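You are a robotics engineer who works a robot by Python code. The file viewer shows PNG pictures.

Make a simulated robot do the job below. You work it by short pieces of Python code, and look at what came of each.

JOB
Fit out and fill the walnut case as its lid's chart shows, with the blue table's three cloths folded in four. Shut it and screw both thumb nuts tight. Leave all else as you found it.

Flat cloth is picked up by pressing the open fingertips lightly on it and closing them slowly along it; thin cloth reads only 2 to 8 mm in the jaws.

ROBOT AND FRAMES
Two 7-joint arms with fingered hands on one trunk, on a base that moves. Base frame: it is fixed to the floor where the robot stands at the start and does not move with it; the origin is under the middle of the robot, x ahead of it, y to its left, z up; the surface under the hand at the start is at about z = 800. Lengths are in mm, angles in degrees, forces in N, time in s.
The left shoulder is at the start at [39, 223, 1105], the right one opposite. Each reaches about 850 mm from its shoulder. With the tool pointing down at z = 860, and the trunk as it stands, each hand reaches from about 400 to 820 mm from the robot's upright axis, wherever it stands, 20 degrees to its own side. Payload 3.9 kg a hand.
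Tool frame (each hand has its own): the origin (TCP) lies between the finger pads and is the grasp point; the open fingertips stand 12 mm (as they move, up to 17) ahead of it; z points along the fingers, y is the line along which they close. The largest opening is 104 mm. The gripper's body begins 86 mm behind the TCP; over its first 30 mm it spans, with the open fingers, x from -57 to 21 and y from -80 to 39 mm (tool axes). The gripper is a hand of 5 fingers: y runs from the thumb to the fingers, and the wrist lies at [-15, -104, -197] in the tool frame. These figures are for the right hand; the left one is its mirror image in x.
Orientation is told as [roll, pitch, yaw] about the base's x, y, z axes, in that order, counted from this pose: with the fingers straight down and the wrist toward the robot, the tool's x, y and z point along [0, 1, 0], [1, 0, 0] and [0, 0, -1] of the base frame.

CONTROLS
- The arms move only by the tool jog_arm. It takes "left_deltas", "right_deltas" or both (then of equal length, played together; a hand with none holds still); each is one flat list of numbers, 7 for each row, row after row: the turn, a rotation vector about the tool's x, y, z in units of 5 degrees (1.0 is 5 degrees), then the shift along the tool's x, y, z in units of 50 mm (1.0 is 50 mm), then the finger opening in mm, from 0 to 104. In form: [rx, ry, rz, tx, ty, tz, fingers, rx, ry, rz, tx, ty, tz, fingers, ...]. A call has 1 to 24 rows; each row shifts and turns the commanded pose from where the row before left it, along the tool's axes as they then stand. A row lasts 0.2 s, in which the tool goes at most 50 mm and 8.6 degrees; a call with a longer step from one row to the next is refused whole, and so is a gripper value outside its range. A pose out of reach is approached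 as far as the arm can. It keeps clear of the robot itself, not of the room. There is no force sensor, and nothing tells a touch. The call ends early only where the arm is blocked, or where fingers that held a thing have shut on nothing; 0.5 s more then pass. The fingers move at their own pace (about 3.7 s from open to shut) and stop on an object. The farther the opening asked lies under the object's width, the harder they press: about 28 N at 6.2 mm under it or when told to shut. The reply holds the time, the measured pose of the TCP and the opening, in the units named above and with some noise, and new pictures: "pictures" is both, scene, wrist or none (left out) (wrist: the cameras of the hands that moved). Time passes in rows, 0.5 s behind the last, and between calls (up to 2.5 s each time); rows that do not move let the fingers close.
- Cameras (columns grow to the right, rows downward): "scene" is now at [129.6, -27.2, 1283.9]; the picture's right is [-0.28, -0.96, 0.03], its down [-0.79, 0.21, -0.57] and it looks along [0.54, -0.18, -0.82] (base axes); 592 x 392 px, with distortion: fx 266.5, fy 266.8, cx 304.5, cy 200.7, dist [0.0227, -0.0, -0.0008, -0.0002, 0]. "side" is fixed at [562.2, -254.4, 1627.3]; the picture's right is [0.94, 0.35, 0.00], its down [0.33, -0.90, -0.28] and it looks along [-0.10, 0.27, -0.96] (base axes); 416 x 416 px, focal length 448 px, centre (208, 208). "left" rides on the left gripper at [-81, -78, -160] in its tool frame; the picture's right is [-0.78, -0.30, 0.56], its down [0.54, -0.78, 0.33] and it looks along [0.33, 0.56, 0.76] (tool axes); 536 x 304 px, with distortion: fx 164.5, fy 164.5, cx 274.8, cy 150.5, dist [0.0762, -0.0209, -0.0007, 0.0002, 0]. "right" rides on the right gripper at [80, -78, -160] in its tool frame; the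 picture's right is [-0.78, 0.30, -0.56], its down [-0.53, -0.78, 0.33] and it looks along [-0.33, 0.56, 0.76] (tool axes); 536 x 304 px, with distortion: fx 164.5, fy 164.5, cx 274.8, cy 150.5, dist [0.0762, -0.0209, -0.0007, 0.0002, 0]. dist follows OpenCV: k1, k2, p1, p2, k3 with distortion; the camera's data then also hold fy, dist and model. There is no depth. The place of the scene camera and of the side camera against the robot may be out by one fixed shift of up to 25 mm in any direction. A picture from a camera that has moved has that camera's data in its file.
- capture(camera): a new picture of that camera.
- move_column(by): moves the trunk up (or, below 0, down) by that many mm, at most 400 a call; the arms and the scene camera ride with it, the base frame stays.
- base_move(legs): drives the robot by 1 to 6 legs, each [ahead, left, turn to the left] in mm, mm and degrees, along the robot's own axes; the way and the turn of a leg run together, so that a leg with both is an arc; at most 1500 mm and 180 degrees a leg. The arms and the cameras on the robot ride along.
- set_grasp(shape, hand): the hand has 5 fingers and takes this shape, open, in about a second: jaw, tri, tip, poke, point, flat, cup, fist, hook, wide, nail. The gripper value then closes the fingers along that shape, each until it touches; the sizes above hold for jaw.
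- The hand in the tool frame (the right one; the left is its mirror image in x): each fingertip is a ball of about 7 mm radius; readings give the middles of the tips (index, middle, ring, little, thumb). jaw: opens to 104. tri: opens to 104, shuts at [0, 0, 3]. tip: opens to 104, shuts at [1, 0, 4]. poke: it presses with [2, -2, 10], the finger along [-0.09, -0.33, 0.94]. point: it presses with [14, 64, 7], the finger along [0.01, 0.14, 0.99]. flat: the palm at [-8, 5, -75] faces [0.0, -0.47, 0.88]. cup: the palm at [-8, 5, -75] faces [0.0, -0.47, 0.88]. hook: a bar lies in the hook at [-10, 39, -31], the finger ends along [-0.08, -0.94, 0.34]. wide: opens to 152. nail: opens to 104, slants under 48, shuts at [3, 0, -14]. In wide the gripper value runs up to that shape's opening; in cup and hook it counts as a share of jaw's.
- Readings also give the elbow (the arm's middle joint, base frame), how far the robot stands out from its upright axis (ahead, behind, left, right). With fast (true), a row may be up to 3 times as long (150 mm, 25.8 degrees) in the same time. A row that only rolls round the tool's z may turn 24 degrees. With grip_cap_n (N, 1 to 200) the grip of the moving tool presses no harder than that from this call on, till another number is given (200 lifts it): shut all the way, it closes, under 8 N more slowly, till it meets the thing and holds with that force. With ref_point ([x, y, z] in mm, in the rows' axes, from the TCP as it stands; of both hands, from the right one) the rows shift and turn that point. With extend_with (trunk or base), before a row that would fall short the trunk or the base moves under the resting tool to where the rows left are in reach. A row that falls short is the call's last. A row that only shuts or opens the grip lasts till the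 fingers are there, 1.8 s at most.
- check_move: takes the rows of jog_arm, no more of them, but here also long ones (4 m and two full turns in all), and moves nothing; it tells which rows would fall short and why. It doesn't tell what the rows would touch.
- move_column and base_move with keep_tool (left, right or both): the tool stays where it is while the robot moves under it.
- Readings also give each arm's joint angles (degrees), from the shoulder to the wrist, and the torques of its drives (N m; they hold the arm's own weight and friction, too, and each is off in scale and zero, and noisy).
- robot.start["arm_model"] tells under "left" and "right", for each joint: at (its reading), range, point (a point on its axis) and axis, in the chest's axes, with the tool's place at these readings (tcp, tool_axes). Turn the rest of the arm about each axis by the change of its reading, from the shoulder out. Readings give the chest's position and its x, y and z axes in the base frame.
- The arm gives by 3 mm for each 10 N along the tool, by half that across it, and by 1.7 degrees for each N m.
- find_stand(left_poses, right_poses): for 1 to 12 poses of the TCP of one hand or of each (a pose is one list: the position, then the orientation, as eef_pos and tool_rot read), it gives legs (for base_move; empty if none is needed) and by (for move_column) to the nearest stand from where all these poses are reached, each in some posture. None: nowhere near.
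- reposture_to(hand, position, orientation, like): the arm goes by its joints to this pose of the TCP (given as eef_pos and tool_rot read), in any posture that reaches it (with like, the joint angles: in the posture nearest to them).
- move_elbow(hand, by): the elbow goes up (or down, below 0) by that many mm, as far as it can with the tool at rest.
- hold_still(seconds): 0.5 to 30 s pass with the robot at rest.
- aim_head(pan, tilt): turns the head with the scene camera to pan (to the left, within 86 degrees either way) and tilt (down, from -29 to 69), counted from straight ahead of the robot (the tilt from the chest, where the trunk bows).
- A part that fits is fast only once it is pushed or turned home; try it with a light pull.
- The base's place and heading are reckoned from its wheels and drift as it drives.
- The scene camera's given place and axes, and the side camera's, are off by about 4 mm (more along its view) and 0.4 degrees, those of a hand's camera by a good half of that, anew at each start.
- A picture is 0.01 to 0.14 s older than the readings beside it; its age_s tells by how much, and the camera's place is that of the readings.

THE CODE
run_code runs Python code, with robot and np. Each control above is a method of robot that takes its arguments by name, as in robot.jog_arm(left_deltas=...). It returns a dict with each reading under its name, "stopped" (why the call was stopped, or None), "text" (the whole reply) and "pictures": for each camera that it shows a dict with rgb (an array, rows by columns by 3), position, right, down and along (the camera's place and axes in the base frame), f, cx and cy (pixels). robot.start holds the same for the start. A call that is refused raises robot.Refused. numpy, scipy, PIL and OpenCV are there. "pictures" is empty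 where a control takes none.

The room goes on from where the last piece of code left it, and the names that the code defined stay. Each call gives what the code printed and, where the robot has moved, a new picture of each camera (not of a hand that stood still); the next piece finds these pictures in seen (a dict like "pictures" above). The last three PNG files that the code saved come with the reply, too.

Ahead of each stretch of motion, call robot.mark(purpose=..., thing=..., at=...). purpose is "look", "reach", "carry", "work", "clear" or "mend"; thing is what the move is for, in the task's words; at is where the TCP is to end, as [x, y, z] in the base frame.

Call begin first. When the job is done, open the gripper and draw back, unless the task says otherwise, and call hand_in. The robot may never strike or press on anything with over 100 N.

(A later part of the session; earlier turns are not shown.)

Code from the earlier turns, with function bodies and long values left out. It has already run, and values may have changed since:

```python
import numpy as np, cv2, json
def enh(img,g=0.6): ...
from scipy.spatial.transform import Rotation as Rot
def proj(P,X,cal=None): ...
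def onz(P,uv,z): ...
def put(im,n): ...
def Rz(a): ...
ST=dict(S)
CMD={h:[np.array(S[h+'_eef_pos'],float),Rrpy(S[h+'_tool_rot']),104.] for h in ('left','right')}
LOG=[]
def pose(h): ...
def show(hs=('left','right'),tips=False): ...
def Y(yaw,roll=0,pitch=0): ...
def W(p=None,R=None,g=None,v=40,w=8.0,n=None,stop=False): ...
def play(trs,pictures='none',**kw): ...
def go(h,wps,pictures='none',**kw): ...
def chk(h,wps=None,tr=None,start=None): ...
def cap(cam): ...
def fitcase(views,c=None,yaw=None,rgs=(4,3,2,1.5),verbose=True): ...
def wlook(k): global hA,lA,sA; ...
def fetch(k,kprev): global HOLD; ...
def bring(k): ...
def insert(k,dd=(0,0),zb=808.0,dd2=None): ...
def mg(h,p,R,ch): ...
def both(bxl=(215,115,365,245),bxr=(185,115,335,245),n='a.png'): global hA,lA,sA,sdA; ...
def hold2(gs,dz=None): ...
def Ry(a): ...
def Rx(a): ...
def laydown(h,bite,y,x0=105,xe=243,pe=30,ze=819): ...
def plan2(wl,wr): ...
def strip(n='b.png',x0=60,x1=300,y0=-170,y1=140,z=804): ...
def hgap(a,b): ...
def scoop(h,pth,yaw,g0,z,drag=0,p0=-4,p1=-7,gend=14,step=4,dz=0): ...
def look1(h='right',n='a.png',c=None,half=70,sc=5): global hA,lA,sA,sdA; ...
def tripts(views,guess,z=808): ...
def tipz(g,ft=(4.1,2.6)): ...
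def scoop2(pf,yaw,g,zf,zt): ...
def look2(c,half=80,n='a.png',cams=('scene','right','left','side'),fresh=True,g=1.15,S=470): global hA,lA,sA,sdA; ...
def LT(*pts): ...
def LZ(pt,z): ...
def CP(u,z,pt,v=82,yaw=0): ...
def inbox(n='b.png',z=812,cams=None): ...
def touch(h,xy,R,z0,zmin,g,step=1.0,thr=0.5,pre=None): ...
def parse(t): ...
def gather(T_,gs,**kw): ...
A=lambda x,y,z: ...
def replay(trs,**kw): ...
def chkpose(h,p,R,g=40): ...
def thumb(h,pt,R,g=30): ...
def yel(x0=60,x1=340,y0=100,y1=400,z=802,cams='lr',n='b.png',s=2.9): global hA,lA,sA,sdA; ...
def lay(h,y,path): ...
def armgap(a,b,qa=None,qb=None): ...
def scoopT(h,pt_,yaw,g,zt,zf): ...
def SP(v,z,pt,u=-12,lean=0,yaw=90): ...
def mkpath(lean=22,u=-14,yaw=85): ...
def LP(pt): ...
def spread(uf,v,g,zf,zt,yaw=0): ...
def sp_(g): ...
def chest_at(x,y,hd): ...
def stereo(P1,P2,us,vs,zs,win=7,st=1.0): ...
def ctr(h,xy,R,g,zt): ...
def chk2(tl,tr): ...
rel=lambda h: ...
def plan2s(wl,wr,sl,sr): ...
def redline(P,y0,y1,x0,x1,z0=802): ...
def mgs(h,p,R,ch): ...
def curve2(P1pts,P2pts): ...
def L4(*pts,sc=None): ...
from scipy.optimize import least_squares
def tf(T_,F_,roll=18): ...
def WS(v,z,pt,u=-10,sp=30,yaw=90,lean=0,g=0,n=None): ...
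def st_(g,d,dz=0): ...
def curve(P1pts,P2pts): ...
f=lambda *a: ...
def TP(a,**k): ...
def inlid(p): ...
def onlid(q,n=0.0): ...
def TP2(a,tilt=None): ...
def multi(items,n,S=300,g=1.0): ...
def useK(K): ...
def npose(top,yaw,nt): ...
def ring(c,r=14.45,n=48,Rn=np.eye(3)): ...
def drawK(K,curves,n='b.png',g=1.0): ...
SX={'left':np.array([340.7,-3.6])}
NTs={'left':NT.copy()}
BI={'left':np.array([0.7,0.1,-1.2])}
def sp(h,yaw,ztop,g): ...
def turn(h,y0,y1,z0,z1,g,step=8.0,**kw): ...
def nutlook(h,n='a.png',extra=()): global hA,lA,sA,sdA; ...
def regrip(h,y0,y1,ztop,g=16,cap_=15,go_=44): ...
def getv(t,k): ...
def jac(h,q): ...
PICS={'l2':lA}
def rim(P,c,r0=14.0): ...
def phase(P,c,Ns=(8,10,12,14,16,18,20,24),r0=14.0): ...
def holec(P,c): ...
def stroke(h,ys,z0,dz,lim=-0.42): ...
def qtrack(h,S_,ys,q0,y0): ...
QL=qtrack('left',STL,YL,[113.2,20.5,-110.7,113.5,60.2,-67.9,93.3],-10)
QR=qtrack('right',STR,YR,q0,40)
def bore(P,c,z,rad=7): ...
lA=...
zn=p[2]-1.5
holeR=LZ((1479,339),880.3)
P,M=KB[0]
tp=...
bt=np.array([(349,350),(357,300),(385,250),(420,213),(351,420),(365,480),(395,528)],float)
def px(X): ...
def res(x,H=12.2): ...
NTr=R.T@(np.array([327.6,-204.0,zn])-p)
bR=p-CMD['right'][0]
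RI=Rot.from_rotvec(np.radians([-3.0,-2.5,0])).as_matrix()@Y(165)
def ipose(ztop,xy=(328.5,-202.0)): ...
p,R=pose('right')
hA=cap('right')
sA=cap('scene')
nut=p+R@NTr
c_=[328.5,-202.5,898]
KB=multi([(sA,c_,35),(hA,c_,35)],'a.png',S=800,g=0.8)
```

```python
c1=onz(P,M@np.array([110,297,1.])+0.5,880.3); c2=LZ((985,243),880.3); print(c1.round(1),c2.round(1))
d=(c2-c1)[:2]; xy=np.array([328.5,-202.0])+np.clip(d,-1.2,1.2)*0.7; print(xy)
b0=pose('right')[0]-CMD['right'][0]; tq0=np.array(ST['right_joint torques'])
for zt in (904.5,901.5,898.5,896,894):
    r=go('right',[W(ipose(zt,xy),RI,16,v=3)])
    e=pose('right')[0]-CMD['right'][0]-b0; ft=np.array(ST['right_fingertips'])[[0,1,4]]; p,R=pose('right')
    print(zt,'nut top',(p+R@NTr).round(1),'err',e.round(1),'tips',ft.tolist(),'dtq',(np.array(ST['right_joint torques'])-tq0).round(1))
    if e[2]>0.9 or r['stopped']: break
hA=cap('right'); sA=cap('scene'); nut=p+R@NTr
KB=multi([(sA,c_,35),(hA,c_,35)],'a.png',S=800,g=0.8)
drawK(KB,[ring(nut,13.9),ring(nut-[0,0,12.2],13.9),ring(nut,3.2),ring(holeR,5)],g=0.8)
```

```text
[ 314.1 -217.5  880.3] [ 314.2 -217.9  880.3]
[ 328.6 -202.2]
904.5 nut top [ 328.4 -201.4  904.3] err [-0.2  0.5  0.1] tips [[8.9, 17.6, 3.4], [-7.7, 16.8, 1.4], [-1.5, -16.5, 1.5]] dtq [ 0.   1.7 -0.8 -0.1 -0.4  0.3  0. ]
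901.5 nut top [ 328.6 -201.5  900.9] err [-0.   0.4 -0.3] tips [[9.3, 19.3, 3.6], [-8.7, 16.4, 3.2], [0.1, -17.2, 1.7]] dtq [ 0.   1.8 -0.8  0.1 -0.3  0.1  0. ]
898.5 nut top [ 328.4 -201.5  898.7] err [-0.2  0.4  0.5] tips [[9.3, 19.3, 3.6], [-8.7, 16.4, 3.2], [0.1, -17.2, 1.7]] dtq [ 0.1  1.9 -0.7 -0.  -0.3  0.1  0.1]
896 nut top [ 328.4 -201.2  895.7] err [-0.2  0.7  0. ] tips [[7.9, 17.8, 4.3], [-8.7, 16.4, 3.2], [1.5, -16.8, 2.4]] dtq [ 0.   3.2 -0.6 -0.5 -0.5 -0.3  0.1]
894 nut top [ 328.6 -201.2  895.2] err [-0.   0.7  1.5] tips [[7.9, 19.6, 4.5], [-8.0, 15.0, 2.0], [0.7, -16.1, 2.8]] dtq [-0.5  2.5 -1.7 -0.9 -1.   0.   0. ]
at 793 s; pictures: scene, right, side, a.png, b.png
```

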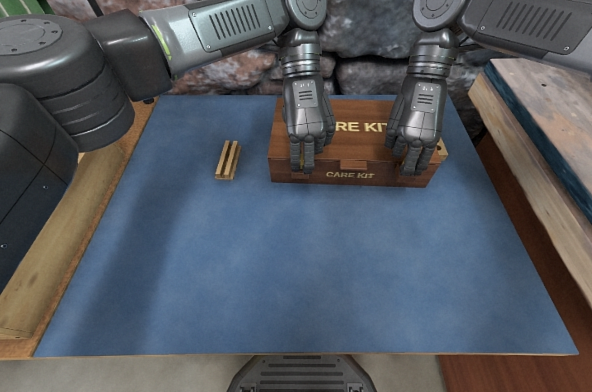

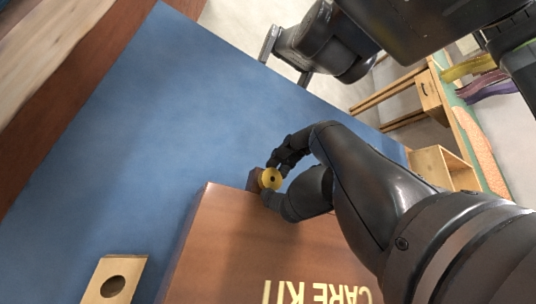

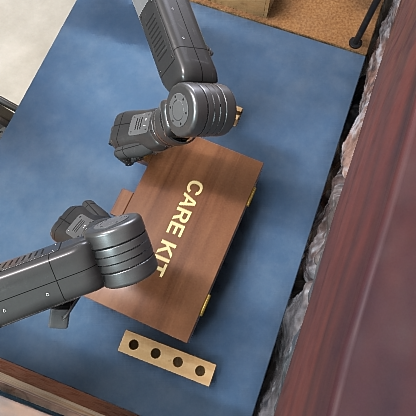

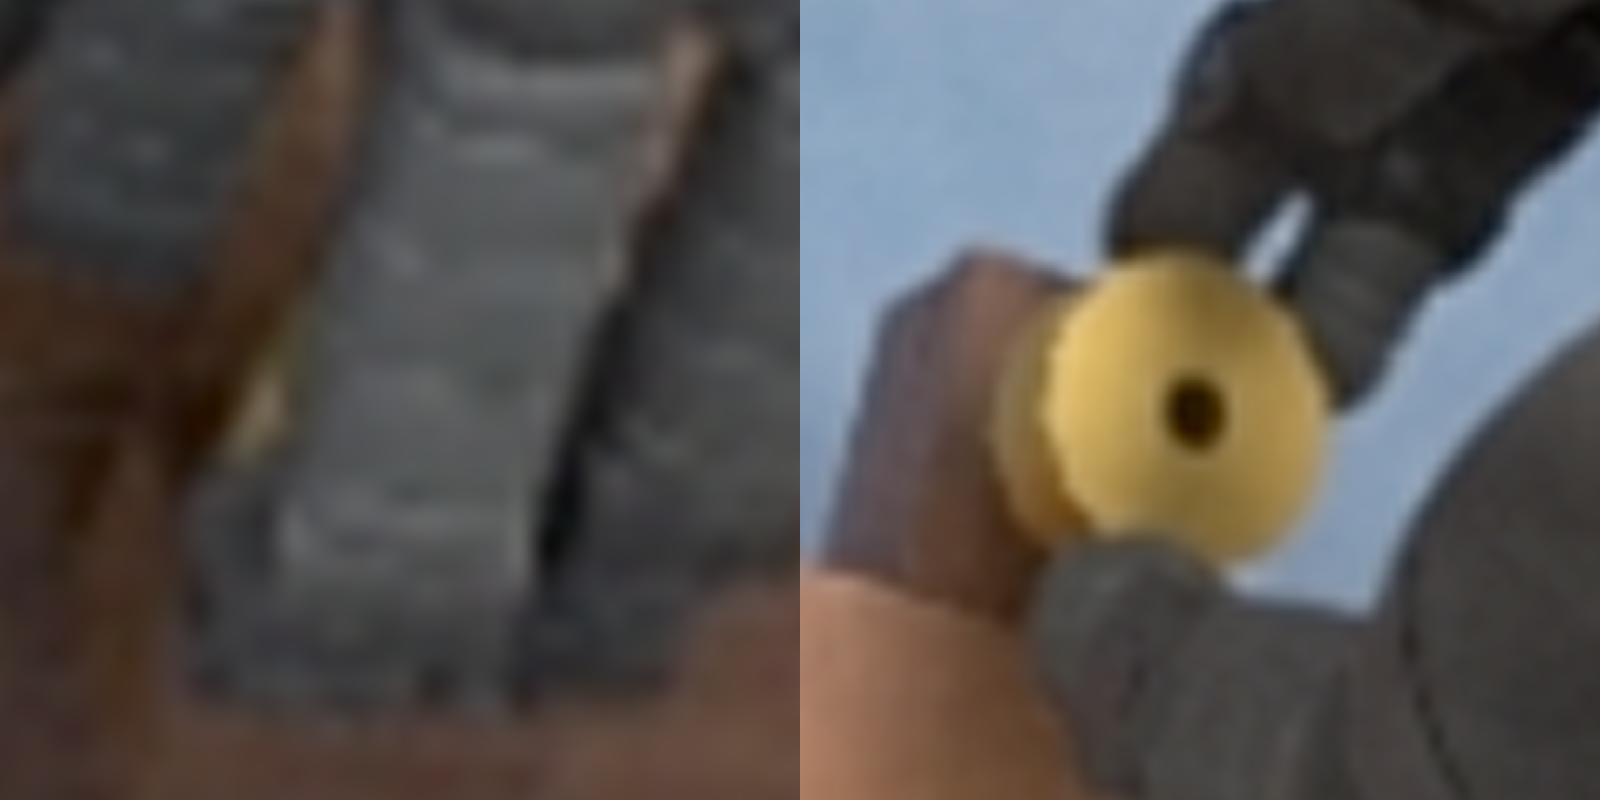

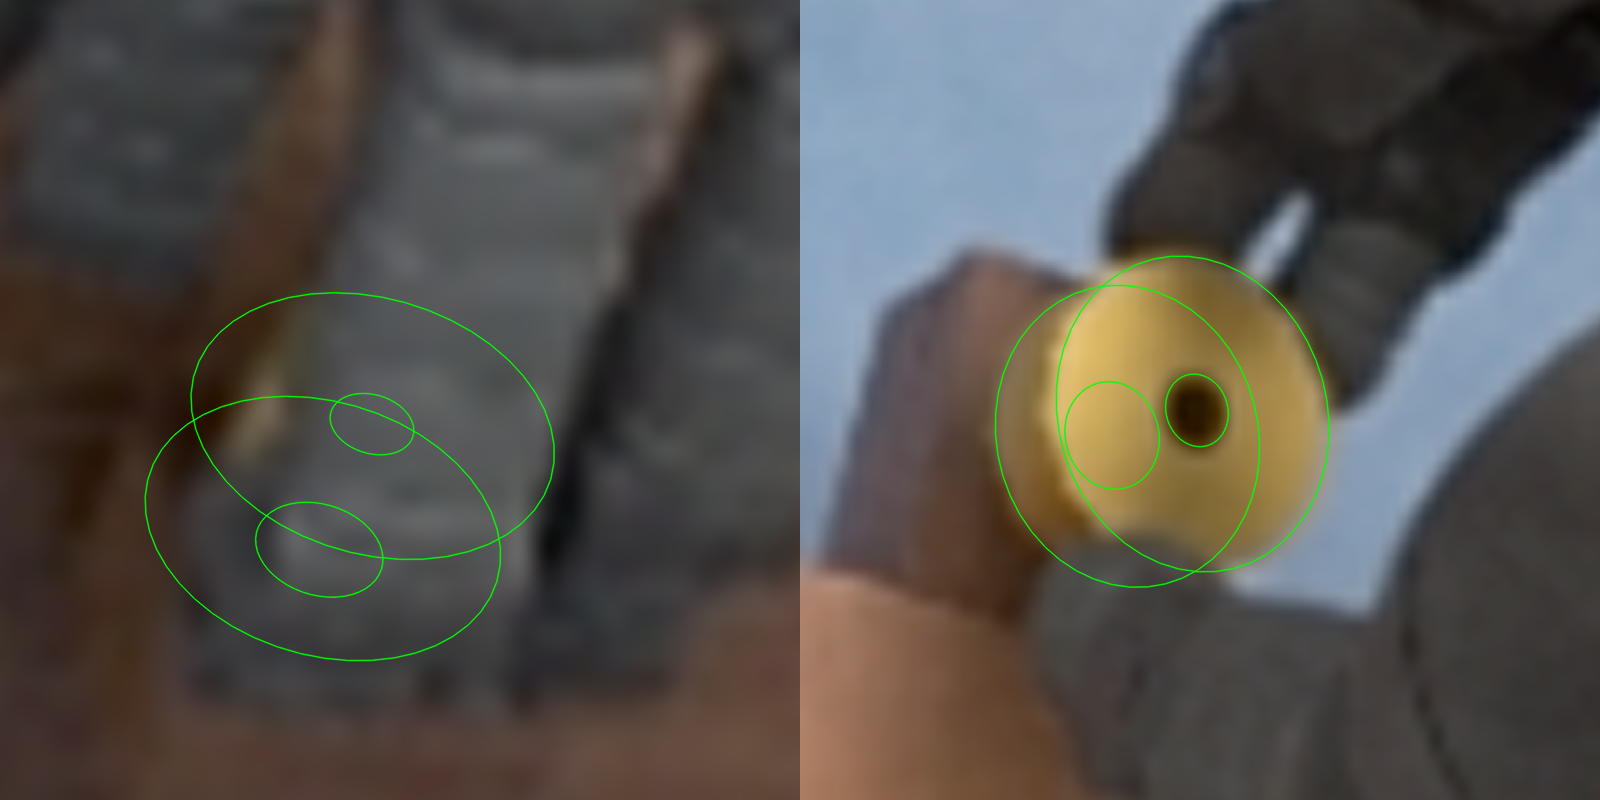

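```python
print('axis7 left',jac('left',ST['left_joint angles'])[3:,6].round(2),'right',jac('right',ST['right_joint angles'])[3:,6].round(2))
p,R=pose('right'); NTs['right']=np.array([0.5,3.0,1.5]); SX['right']=(p+R@NTs['right'])[:2]; BI['right']=np.array([0.4,0.5,1.5]); print(SX)
NTs['left']=np.array([0.0,1.8,-1.0]); SX['left']=np.array([340.4,-3.4])
LEAN=RI@Y(165).T; lv=Y(165).T@Rot.from_matrix(LEAN).as_rotvec()
def sp2(h,yaw,ztop,g,k=0.0):
    R=Y(yaw)@Rot.from_rotvec(lv*k).as_matrix(); return (np.array([*SX[h],ztop])-R@NTs[h]-BI[h],R,float(g))
print(sp2('right',165,894,16,1)[0],CMD['right'][0])
tl=[sp2('left',65-a,894.3,0) for a in range(0,241,20)]; tr=[sp2('right',165-a,894-a/240,0,float(np.clip((200-a)/120,0,1))) for a in range(0,241,20)]
near=lambda Q,y:Q[min(Q,key=lambda k:abs(k-y))]
print([armgap(a,b,near(QL,65-20*i),near(QR,165-20*i))[0] for i,(a,b) in enumerate(zip(tl,tr))])
print([armgap((tl[0][0],Y(y),44.),CMD['right'],near(QL,y),near(QR,165))[0] for y in range(-170,66,15)])
print(chk('left',tr=[(tl[0][0],Y(y),44.) for y in (-120,-60,0,40)]+tl)[:60]); print(chk('right',tr=tr)[:60])
```

```text
axis7 left [0.6 0.1 0.8] right [-0.6  0.1 -0.8]
{'left': array([340.7,  -3.6]), 'right': array([ 329.4, -201.4])}
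[ 332.  -202.1  894.1] [ 331.9 -202.9  894.2]
[18, 37, 67, 95, 129, 121, 118, 125, 123, 91, 61, 36, 23]
[72, 70, 72, 80, 82, 82, 82, 86, 93, 100, 107, 93, 70, 49, 31, 20]
every row is in reach
left fingertips at the last pose, as n
every row is in reach
right fingertips at the last pose, as
at 793 s; pictures: scene, side
```

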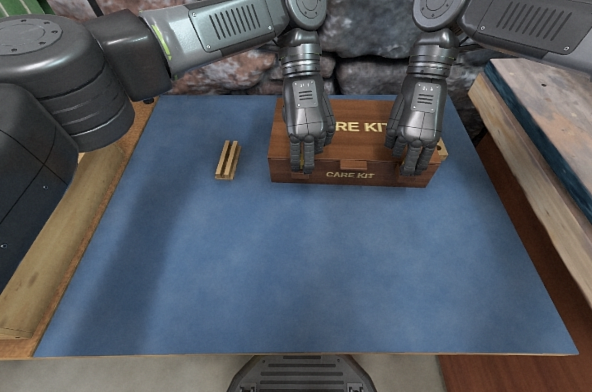

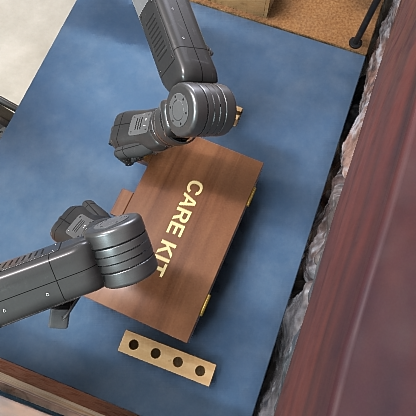

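```python
YW={'left':-170.,'right':165.}; ZT={'left':894.4,'right':894.0}; TOT={'left':870.,'right':0.}; SG={'left':-1,'right':1}
def rep(h):
    p,R=pose(h); nt=p+R@NTs[h]
    print(' ',h,'yaw',YW[h],ST[h+'_tool_rot'],'tot',TOT[h],'zcmd',round(ZT[h],1),'nut',nt.round(1),'gap',ST[h+'_finger_gap'],'tips',np.array(ST[h+'_fingertips'])[[0,1,4]].tolist(),'tq',ST[h+'_joint torques'][0],ST[h+'_joint torques'][4:])
def turn2(hs,da,k0=0,k1=0,pitch=1.2,step=8.2,**kw):
    n=int(np.ceil(da/step)); trs={h:[sp2(h,YW[h]-da*i/n,ZT[h]-pitch*da/360*i/n,0,(k0+(k1-k0)*i/n) if h=='right' else 0) for i in range(1,n+1)] for h in hs}
    r=play(trs,**kw)
    for h in hs: YW[h]-=da; ZT[h]-=pitch*da/360; TOT[h]+=da; rep(h); PICS['%s_%d'%(h,TOT[h])]=cap(h)
    return r,{h:SG[h]*ST[h+'_joint torques'][6] for h in hs}
def regrip2(y1,zt,cap_=22,go_=44):
    trs={}; n=max(int(np.ceil((y1[h]-YW[h]-12)/15)) for h in y1)
    for h in y1:
        p,R,g0=CMD[h]; y0=YW[h]; p1=sp2(h,y1[h],zt[h],go_)[0]; pm=np.array([*(SX[h]-BI[h][:2]),p1[2]])
        trs[h]=[(p,R,26.),(p,R,32.),((p+pm)/2,R,38.),(pm,Y(y0+6),float(go_))]+[(pm,Y(y0+6+(y1[h]-y0-12)*k/n),float(go_)) for k in range(1,n+1)]+[(p1,Y(y1[h]),float(go_)-4)]
    r=replay(trs)
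    for h in y1: PICS['%s_open_%d'%(h,TOT[h])]=cap(h)
    r=replay({h:[(CMD[h][0],CMD[h][1],float(x)) for x in (34,28,22,0,0)] for h in y1},grip_cap_n=cap_)
    for h in y1: YW[h]=float(y1[h]); ZT[h]=zt[h]; rep(h)
    return r
robot.mark(purpose='work',thing='both thumb nuts: screw them down',at=[335,-104,891])
r=regrip2({'left':50},{'left':894.2})
if not r['stopped'] and 17<ST['left_finger_gap']<27:
    for k0,k1 in ((1,1),(1,0.5),(0.5,0)):
        r,m=turn2(('left','right'),73,k0,k1,grip_cap_n=22)
        if r['stopped'] or max(m.values())>0.4: print('stop',r['stopped'],m); break
sA=cap('scene'); lA=cap('left'); hA=cap('right'); print(fitcase([sA]))
KB=multi([(lA,[*SX['left'],888],28),(hA,[*SX['right'],888],28),(sA,[*SX['right'],888],28)],'a.png',S=640)
```

```text
left yaw 50.0 [0.0, 0.0, 50.0] tot 870.0 zcmd 894.2 nut [341.1  -4.8 893.5] gap 22.2 tips [[-7.9, 17.1, 3.3], [8.3, 17.4, 3.4], [-0.5, -17.4, 2.1]] tq 15.67 [-0.38, -0.71, 0.0]
  left yaw -23.0 [0.0, 0.3, -23.1] tot 943.0 zcmd 894.0 nut [339.4  -5.5 893.5] gap 19.7 tips [[-7.8, 16.1, 3.0], [8.4, 17.2, 4.5], [0.1, -15.9, 3.0]] tq 16.1 [-0.79, -0.41, -0.09]
  right yaw 92.0 [2.0, 2.8, 91.8] tot 73.0 zcmd 893.8 nut [ 332.  -202.   894.6] gap 21.0 tips [[8.7, 17.5, 3.3], [-8.8, 14.4, 0.9], [0.2, -17.6, 2.3]] tq 10.98 [0.8, -0.58, 0.16]
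  left yaw -96.0 [0.2, 0.1, -96.1] tot 1016.0 zcmd 893.7 nut [338.7  -4.  892.8] gap 18.7 tips [[-10.5, 16.1, 3.4], [8.4, 17.2, 4.5], [-0.8, -16.8, 2.8]] tq 17.11 [-0.04, 1.91, -0.21]
  right yaw 19.0 [1.0, 1.3, 18.8] tot 146.0 zcmd 893.5 nut [ 332.2 -205.   894.5] gap 21.0 tips [[8.8, 17.3, 3.3], [-9.1, 14.5, 2.9], [-0.5, -15.9, 2.0]] tq 7.87 [1.04, 1.36, 0.25]
  left yaw -169.0 [-0.2, -0.1, -168.7] tot 1089.0 zcmd 893.5 nut [340.5  -2.8 892.9] gap 19.0 tips [[-9.4, 16.9, 4.5], [8.4, 17.2, 4.5], [-2.1, -16.4, 1.3]] tq 19.49 [0.78, 0.59, -0.23]
  right yaw -54.0 [-0.3, -0.4, -54.0] tot 219.0 zcmd 893.3 nut [ 328.9 -205.5  894.4] gap 20.4 tips [[7.7, 19.0, 3.9], [-9.1, 14.5, 2.9], [1.0, -15.2, 1.9]] tq 11.3 [-0.57, 1.62, 0.18]
case [444.78, -109.23, -3.0] [62] px 0.25
[ 444.8 -109.2   -3. ]
at 807 s; pictures: scene, right, side, a.png
```

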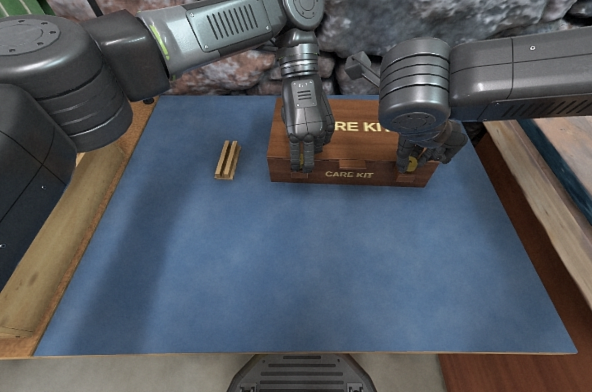

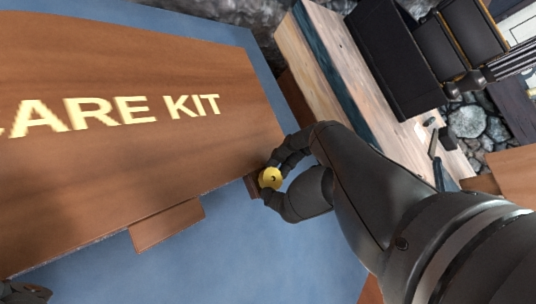

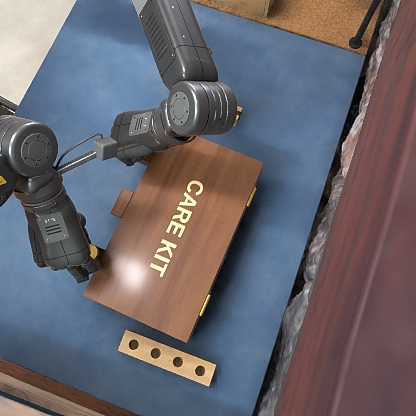

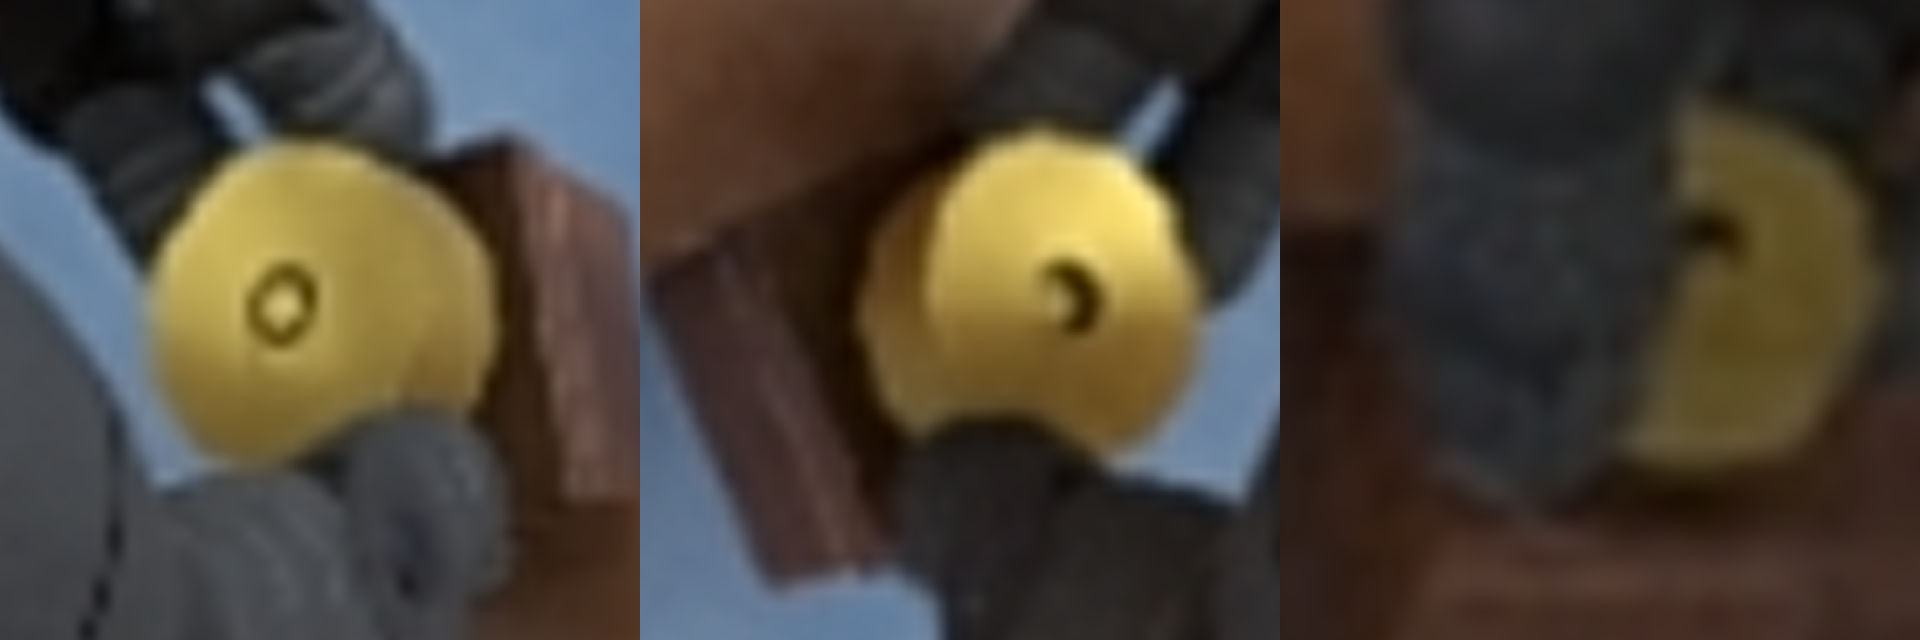

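```python
SX['right']=np.array([330.2,-203.7]); NTs['right']=np.array([0.3,1.8,1.5]); SX['left']=np.array([340.0,-3.9]); NTs['left']=np.array([0.5,1.8,-1.0])
def cyc(hs,y1,zt,segs=(75,75,75),cap_=22,lim=0.4):
    r=regrip2({h:y1[h] for h in hs},zt,cap_)
    if r['stopped'] or not all(17<ST[h+'_finger_gap']<27 for h in hs): print('bad grip',r['stopped']); return None
    for da in segs:
        r,m=turn2(hs,da)
        if r['stopped'] or max(m.values())>lim: print('stop',r['stopped'],m); return m
    return None
def look3():
    global sA,lA,hA,KB
    sA=cap('scene'); lA=cap('left'); hA=cap('right'); fitcase([sA])
    KB=multi([(lA,[*SX['left'],888],28),(hA,[*SX['right'],888],28),(sA,[*SX['right'],888],28)],'a.png',S=640)
m=cyc(('left','right'),{'left':55,'right':160},{'left':894.0,'right':893.0}); look3()
```

```text
left yaw 55.0 [0.1, -0.2, 55.1] tot 1089.0 zcmd 894.0 nut [340.9  -5.  894.1] gap 21.6 tips [[-9.8, 17.3, 2.9], [9.2, 18.1, 2.9], [-0.1, -14.9, 2.4]] tq 15.5 [-0.41, -0.73, -0.04]
  right yaw 160.0 [-0.1, -0.3, 159.9] tot 219.0 zcmd 893.0 nut [ 330.9 -204.6  893.5] gap 21.7 tips [[8.5, 17.8, 4.5], [-10.4, 17.4, 3.2], [0.3, -15.9, 1.8]] tq 14.49 [0.44, -0.56, 0.0]
  left yaw -20.0 [0.3, 0.3, -19.5] tot 1164.0 zcmd 893.8 nut [341.   -3.  894.2] gap 19.2 tips [[-9.0, 17.7, 3.5], [9.9, 15.2, 2.9], [-1.6, -16.0, 1.5]] tq 15.77 [-1.47, 1.44, -0.04]
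  right yaw 85.0 [0.2, -0.1, 84.8] tot 294.0 zcmd 892.8 nut [ 330.4 -203.9  893.5] gap 20.8 tips [[8.5, 17.8, 4.5], [-9.7, 16.4, 2.2], [0.2, -16.4, 2.1]] tq 12.58 [0.59, 1.3, -0.04]
  left yaw -95.0 [0.6, -0.2, -94.9] tot 1239.0 zcmd 893.5 nut [344.5 -10.1 896.4] gap 10.4 tips [[-8.9, 13.2, 4.0], [8.2, 10.6, 2.7], [8.8, 4.5, -6.0]] tq 14.49 [0.75, -2.27, 0.14]
  right yaw 10.0 [0.4, -0.1, 10.1] tot 369.0 zcmd 892.5 nut [ 330.6 -204.4  893.2] gap 20.4 tips [[9.2, 16.7, 3.9], [-8.3, 16.6, 2.7], [0.8, -17.4, 2.0]] tq 10.24 [-0.85, 0.42, 0.09]
  left yaw -170.0 [0.7, -0.3, -170.2] tot 1314.0 zcmd 893.2 nut [337.3 -10.4 896.4] gap 0.0 tips [[-11.2, 11.0, 5.0], [9.9, -4.0, -1.5], [-3.0, 10.5, -5.5]] tq 18.7 [-2.25, -1.35, 0.01]
  right yaw -65.0 [0.5, 0.5, -64.5] tot 444.0 zcmd 892.2 nut [ 330.9 -199.3  893.2] gap 19.8 tips [[7.3, 16.2, 3.1], [-9.1, 13.1, 3.1], [1.8, -19.0, 3.3]] tq 13.35 [-0.85, -3.48, 0.03]
case [446.81, -103.91, -3.74] [60] px 0.24
at 822 s; pictures: scene, right, left, side, a.png
```

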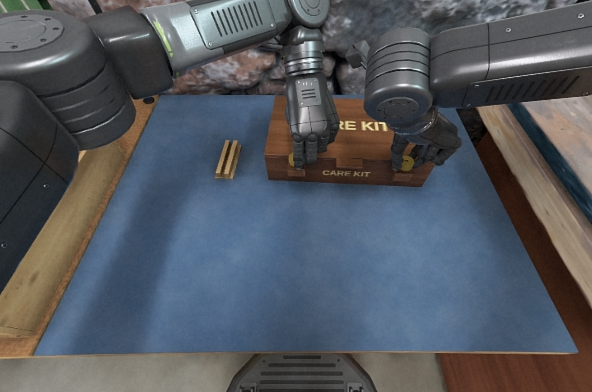

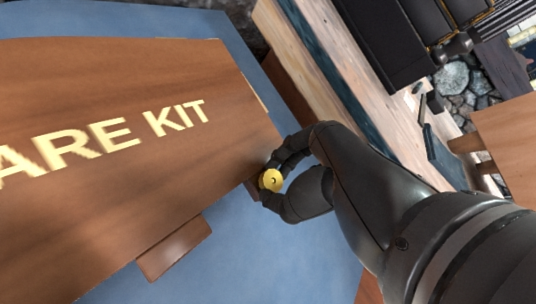

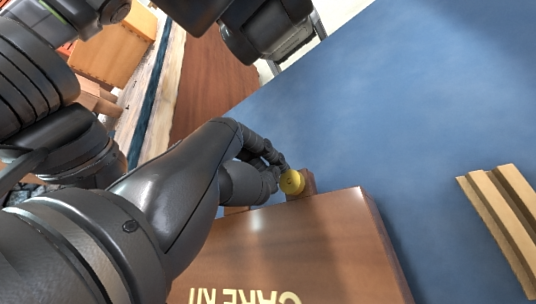

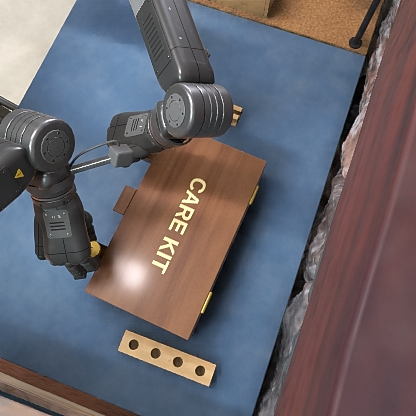

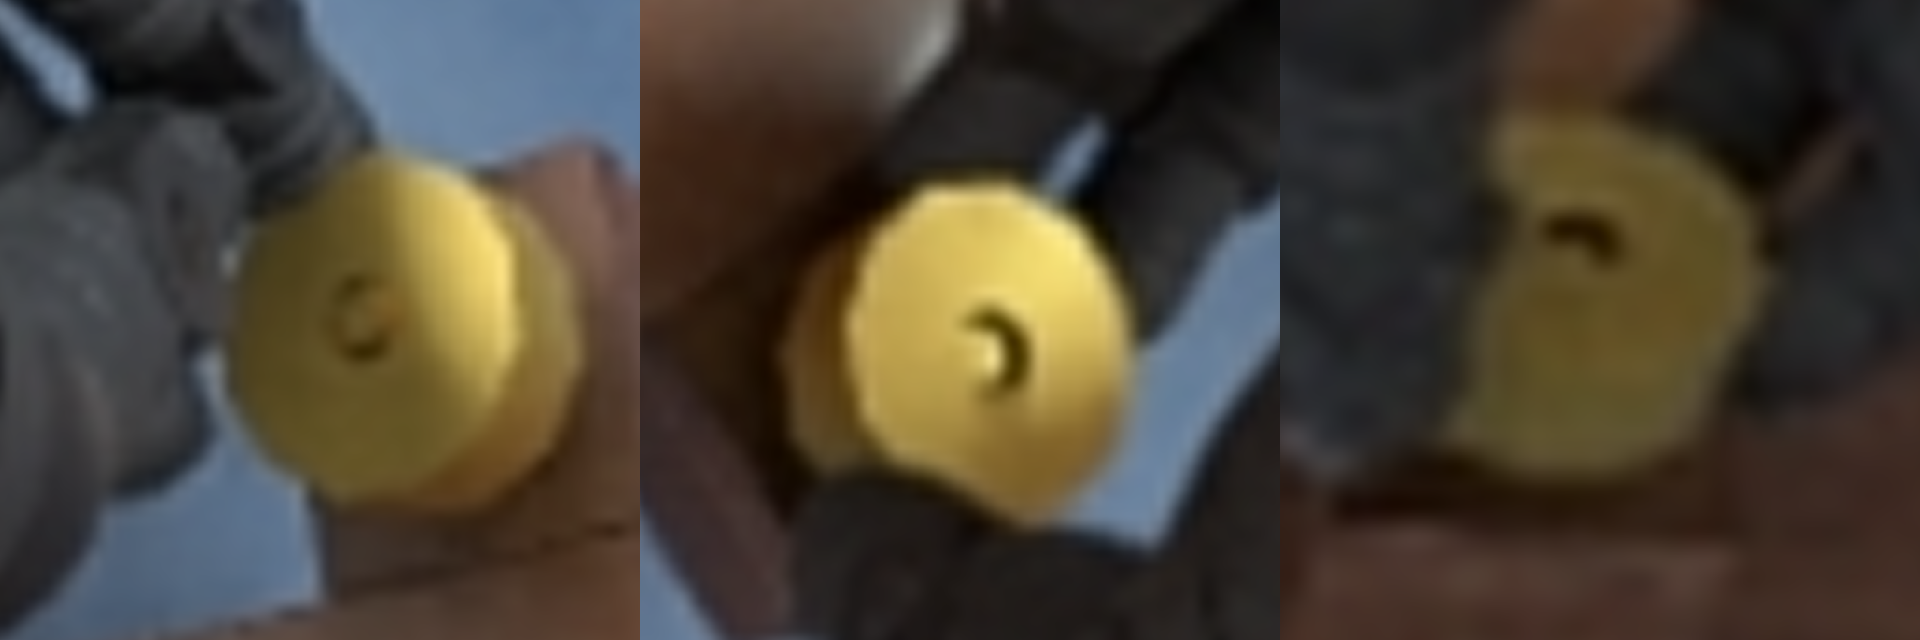

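```python
robot.mark(purpose='mend',thing='left thumb nut: grip it anew',at=[342,2,892])
pl,Rl_0,_=CMD['left']; pr,Rr_0,_=CMD['right']
tl=[(pl+[0,-2*min(k,2),3*k],Rl_0,float(g)) for k,g in zip((1,2,3,4,4,4,4,4),(8,14,20,26,32,38,44,46))]
tr=[(pr+[0,min(k,3)*1.2,0],Rr_0,float(g)) for k,g in zip(range(1,9),(0,0,26,32,38,44,44,44))]
r=replay({'left':tl,'right':tr}); show(tips=True)
sA=cap('scene'); lA=cap('left'); hA=cap('right'); sdA=cap('side'); x_=fitcase([sA])
KB=multi([(lA,[342,1,888],32),(sA,[342,1,888],32),(hA,[330,-199,888],32),(sA,[330,-199,888],32)],'a.png',S=480)
print(bore(lA,[342,1.5,892],892.3)[0],bore(hA,[330,-199,894],894)[0])
```

```text
left t 825.0 [342.9, -9.2, 905.5] [0.0, -0.2, -170.1] gap 45.2 | cmd [341.   -7.2 905.5] [   0.    0. -170.] 46.0 | q [97.6, 2.8, -93.1, 53.1, 126.2, -106.0, -115.2] elbow [239.0, 216.0, 1111.0]
   tips [[-8.4, 29.8, 4.5], [8.1, 29.2, 3.4], [25.0, -7.3, -55.5], [36.4, -8.0, -61.7], [0.0, -30.3, 3.7]] torques [18.11, 0.34, 5.01, -0.14, 0.64, -0.37, 0.06]
right t 825.0 [330.8, -200.0, 894.4] [0.0, 0.0, -64.9] gap 44.3 | cmd [ 328.8 -199.1  892.2] [  0.   0. -65.] 44.0 | q [113.1, 32.7, -112.2, 113.4, 75.8, -102.3, 142.3] elbow [183.0, -388.0, 1180.0]
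   tips [[8.4, 29.3, 4.0], [-9.5, 29.1, 3.9], [-25.0, -7.2, -54.7], [-37.0, -7.6, -61.8], [-0.1, -30.0, 2.8]] torques [13.01, -1.32, 7.31, -1.32, -0.27, -0.67, -0.02]
case [446.95, -103.43, -3.82] [61] px 0.24
[346.6   1.8 892.3] [ 326.9 -201.1  894. ]
at 825 s; pictures: scene, right, left, side, a.png
```

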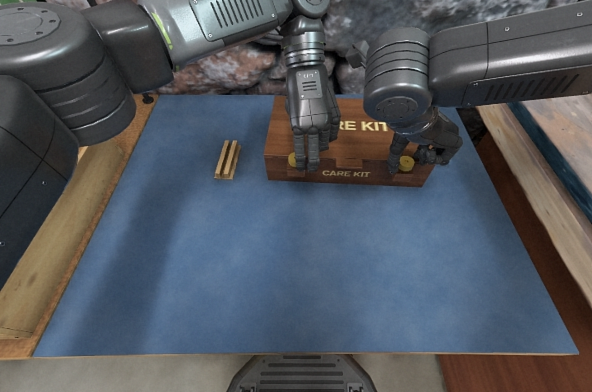

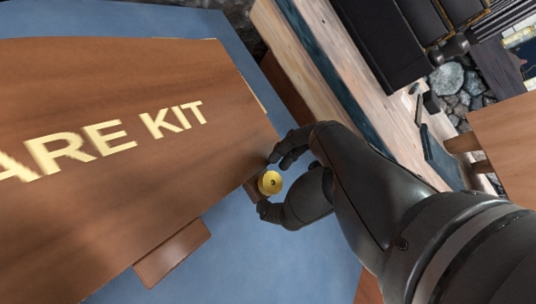

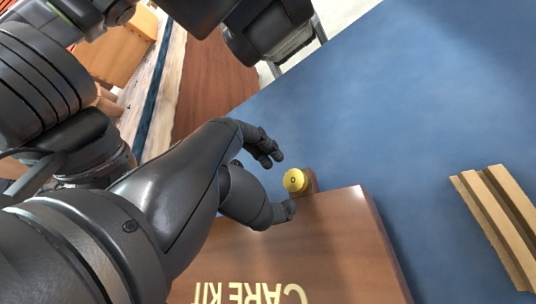

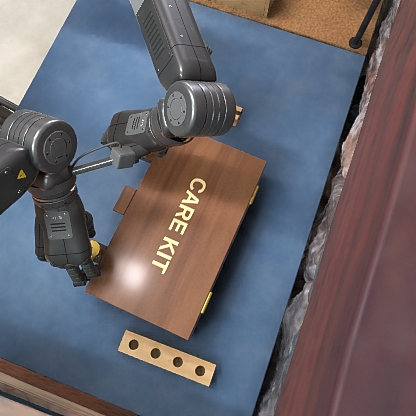

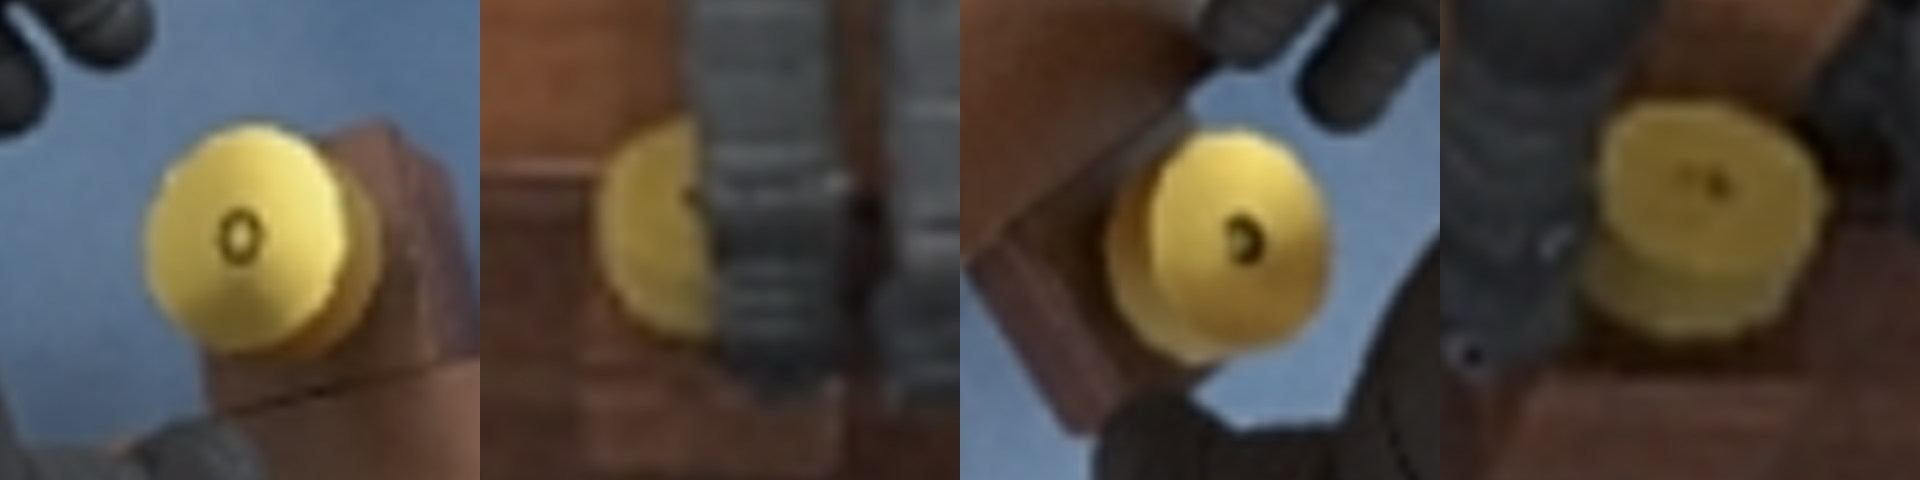

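```python
print(ST['robot x, y, heading'],ST['chest position'],ST['trunk travel left (down, up)'])
for t in LOG[-7:]: print(repr(t[:110]), getv(t,'robot x, y, heading'))
def stud(x,v): return np.array([x[0],x[1]])+Rz(x[2])[:2,:2]@np.array([-110.0,v])
x0=[444.8,-109.1,-3.0]
for v in (100,-100): print(v,(stud(x_,v)-stud(x0,v)).round(1))
print('left cam',LZ((240,237),892.3).round(1),'right cam',LZ((1244,240),894).round(1), 'tri R',f((1244,240),(1702,187)))
# the same readings in the pictures from before the push
for k in ('left_open_1089','right_open_219'):
    h=k.split('_')[0]; KC=multi([(PICS[k],[*SX[h],888],28)],'b.png' if h=='left' else 'c.png',S=560)
    PICS['K'+h]=KC
```

```text
[-127.7, -1.7, -0.5] [-127.8, -2.8, 1106.2] [-223.0, 168.0]
't: 807.4\nleft_eef_pos: [342.3, -2.4, 891.9]\nleft_tool_rot: [-0.2, -0.1, -168.7]\nleft_finger_gap: 19.0\nleft_sha' [-127.7   -1.7   -0.5]
't: 812.5\nleft_eef_pos: [340.2, -7.0, 893.9]\nleft_tool_rot: [0.0, -0.2, 55.2]\nleft_finger_gap: 39.2\nleft_shape:' [-127.6   -1.7   -0.5]
't: 814.8\nleft_eef_pos: [340.3, -6.8, 893.1]\nleft_tool_rot: [0.1, -0.2, 55.1]\nleft_finger_gap: 21.6\nleft_shape:' [-127.6   -1.7   -0.5]
't: 817.2\nleft_eef_pos: [339.1, -2.9, 893.2]\nleft_tool_rot: [0.3, 0.3, -19.5]\nleft_finger_gap: 19.2\nleft_shape:' [-127.6   -1.7   -0.5]
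't: 819.7\nleft_eef_pos: [344.2, -8.3, 895.4]\nleft_tool_rot: [0.6, -0.2, -94.9]\nleft_finger_gap: 10.4\nleft_shape' [-127.5   -2.    -0.5]
't: 822.4\nleft_eef_pos: [339.0, -9.6, 895.4]\nleft_tool_rot: [0.7, -0.3, -170.2]\nleft_finger_gap: 0.0\nleft_shape' [-127.7   -1.7   -0.5]
't: 825.0\nleft_eef_pos: [342.9, -9.2, 905.5]\nleft_tool_rot: [0.0, -0.2, -170.1]\nleft_finger_gap: 45.2\nleft_shap' [-127.7   -1.7   -0.5]
100 [3.7 7.2]
-100 [0.8 7.3]
left cam [343.2   3.1 892.3] right cam [ 327.4 -200.7  894. ] tri R (array([ 328.6, -197.7,  898.7]), 0.1)
at 825 s; pictures: b.png, c.png
```

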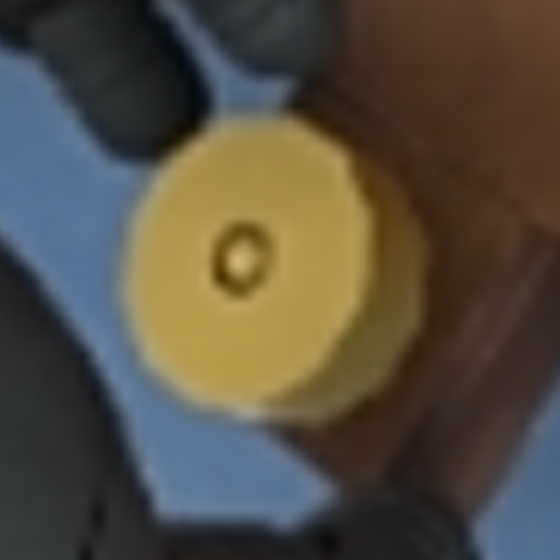

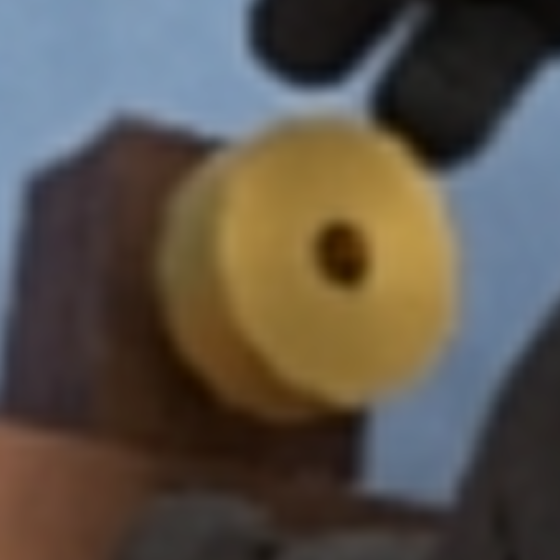

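```python
def topview(P,c,z,half=26,S=780,g=0.8,yaw=None):
    yaw=x_[2] if yaw is None else yaw; s=np.linspace(half,-half,S); UU,VV=np.meshgrid(s,s,indexing='ij')
    pts=np.array([c[0],c[1],z])+np.stack([UU.ravel(),VV.ravel(),0*UU.ravel()],1)@Rz(yaw).T
    uv=proj(P,pts).reshape(S,S,2).astype(np.float32)-0.5; im=cv2.remap(enh(P['rgb'],g),uv[...,0],uv[...,1],cv2.INTER_CUBIC)
    for k in range(-25,26,5):
        j=int((half-k)/(2*half)*S); cv2.line(im,(j,0),(j,10),(0,255,255),1); cv2.putText(im,str(k),(j+2,22),0,0.45,(0,255,255),1); cv2.line(im,(0,j),(10,j),(0,255,255),1); cv2.putText(im,str(k),(12,j+4),0,0.45,(0,255,255),1)
    return im
put(np.hstack([topview(lA,(343.4,3.2),880.3,32),topview(PICS['left_open_1089'],(340.0,-3.9),880.3,32,yaw=-3.0)]),'a.png')
for P_ in (lA,PICS['left_open_1089']): print(Rz(-3.5).T@(np.array(P_['position'])-[342,0,880.3]))
```

```text
[ 58.9  88.1 183.9]
[  26.6 -115.4  172.3]
at 825 s; pictures: a.png
```

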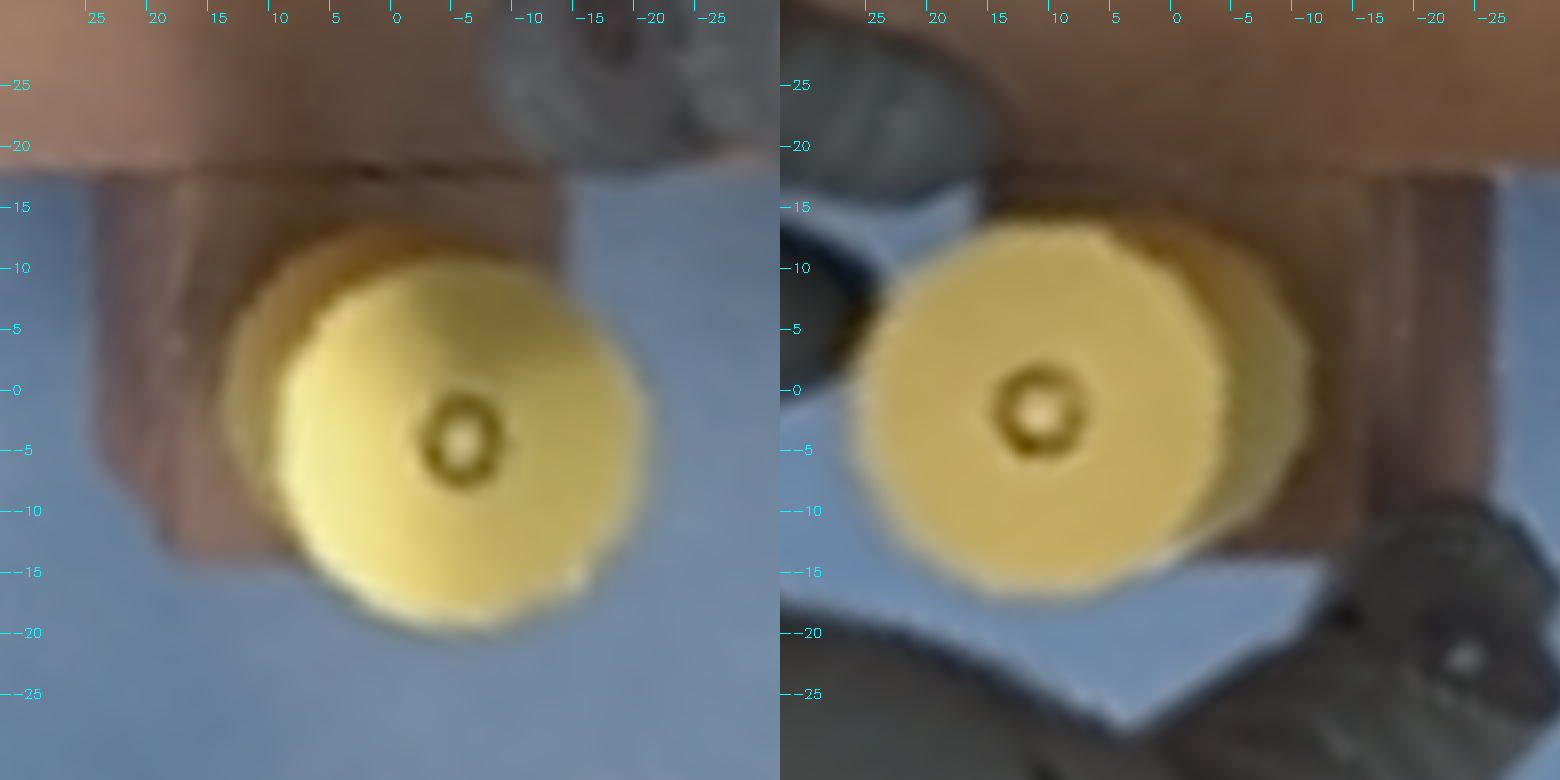

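```python
Po=PICS['right_open_219']; useK(PICS['Kright']); o1=LZ((344,254),896.5); print('old right',o1.round(1))
d_tool=Y(160).T@np.array([*(o1[:2]-[330.2,-203.7]),0]); useK(KB); o2=LZ((1244,240),895.8); print('new',o2.round(1),'corrected',(o2-Y(-65)@d_tool).round(1))
put(np.hstack([topview(hA,(331,-196.8),878.4,32),topview(Po,(330.2,-203.7),878.4,32,yaw=-3.0)]),'a.png')
for P_,s_ in ((hA,(331,-196.8)),(Po,(330.2,-203.7))): print(Rz(-3.5).T@(np.array(P_['position'])-[*s_,878.4]))
```

```text
old right [ 329.1 -201.8  896.5]
new [ 327.9 -199.5  895.8] corrected [ 328.4 -197.3  895.8]
[ 32.6 103.1 175.7]
[  54.4 -101.6  175.5]
at 825 s; pictures: a.png
```

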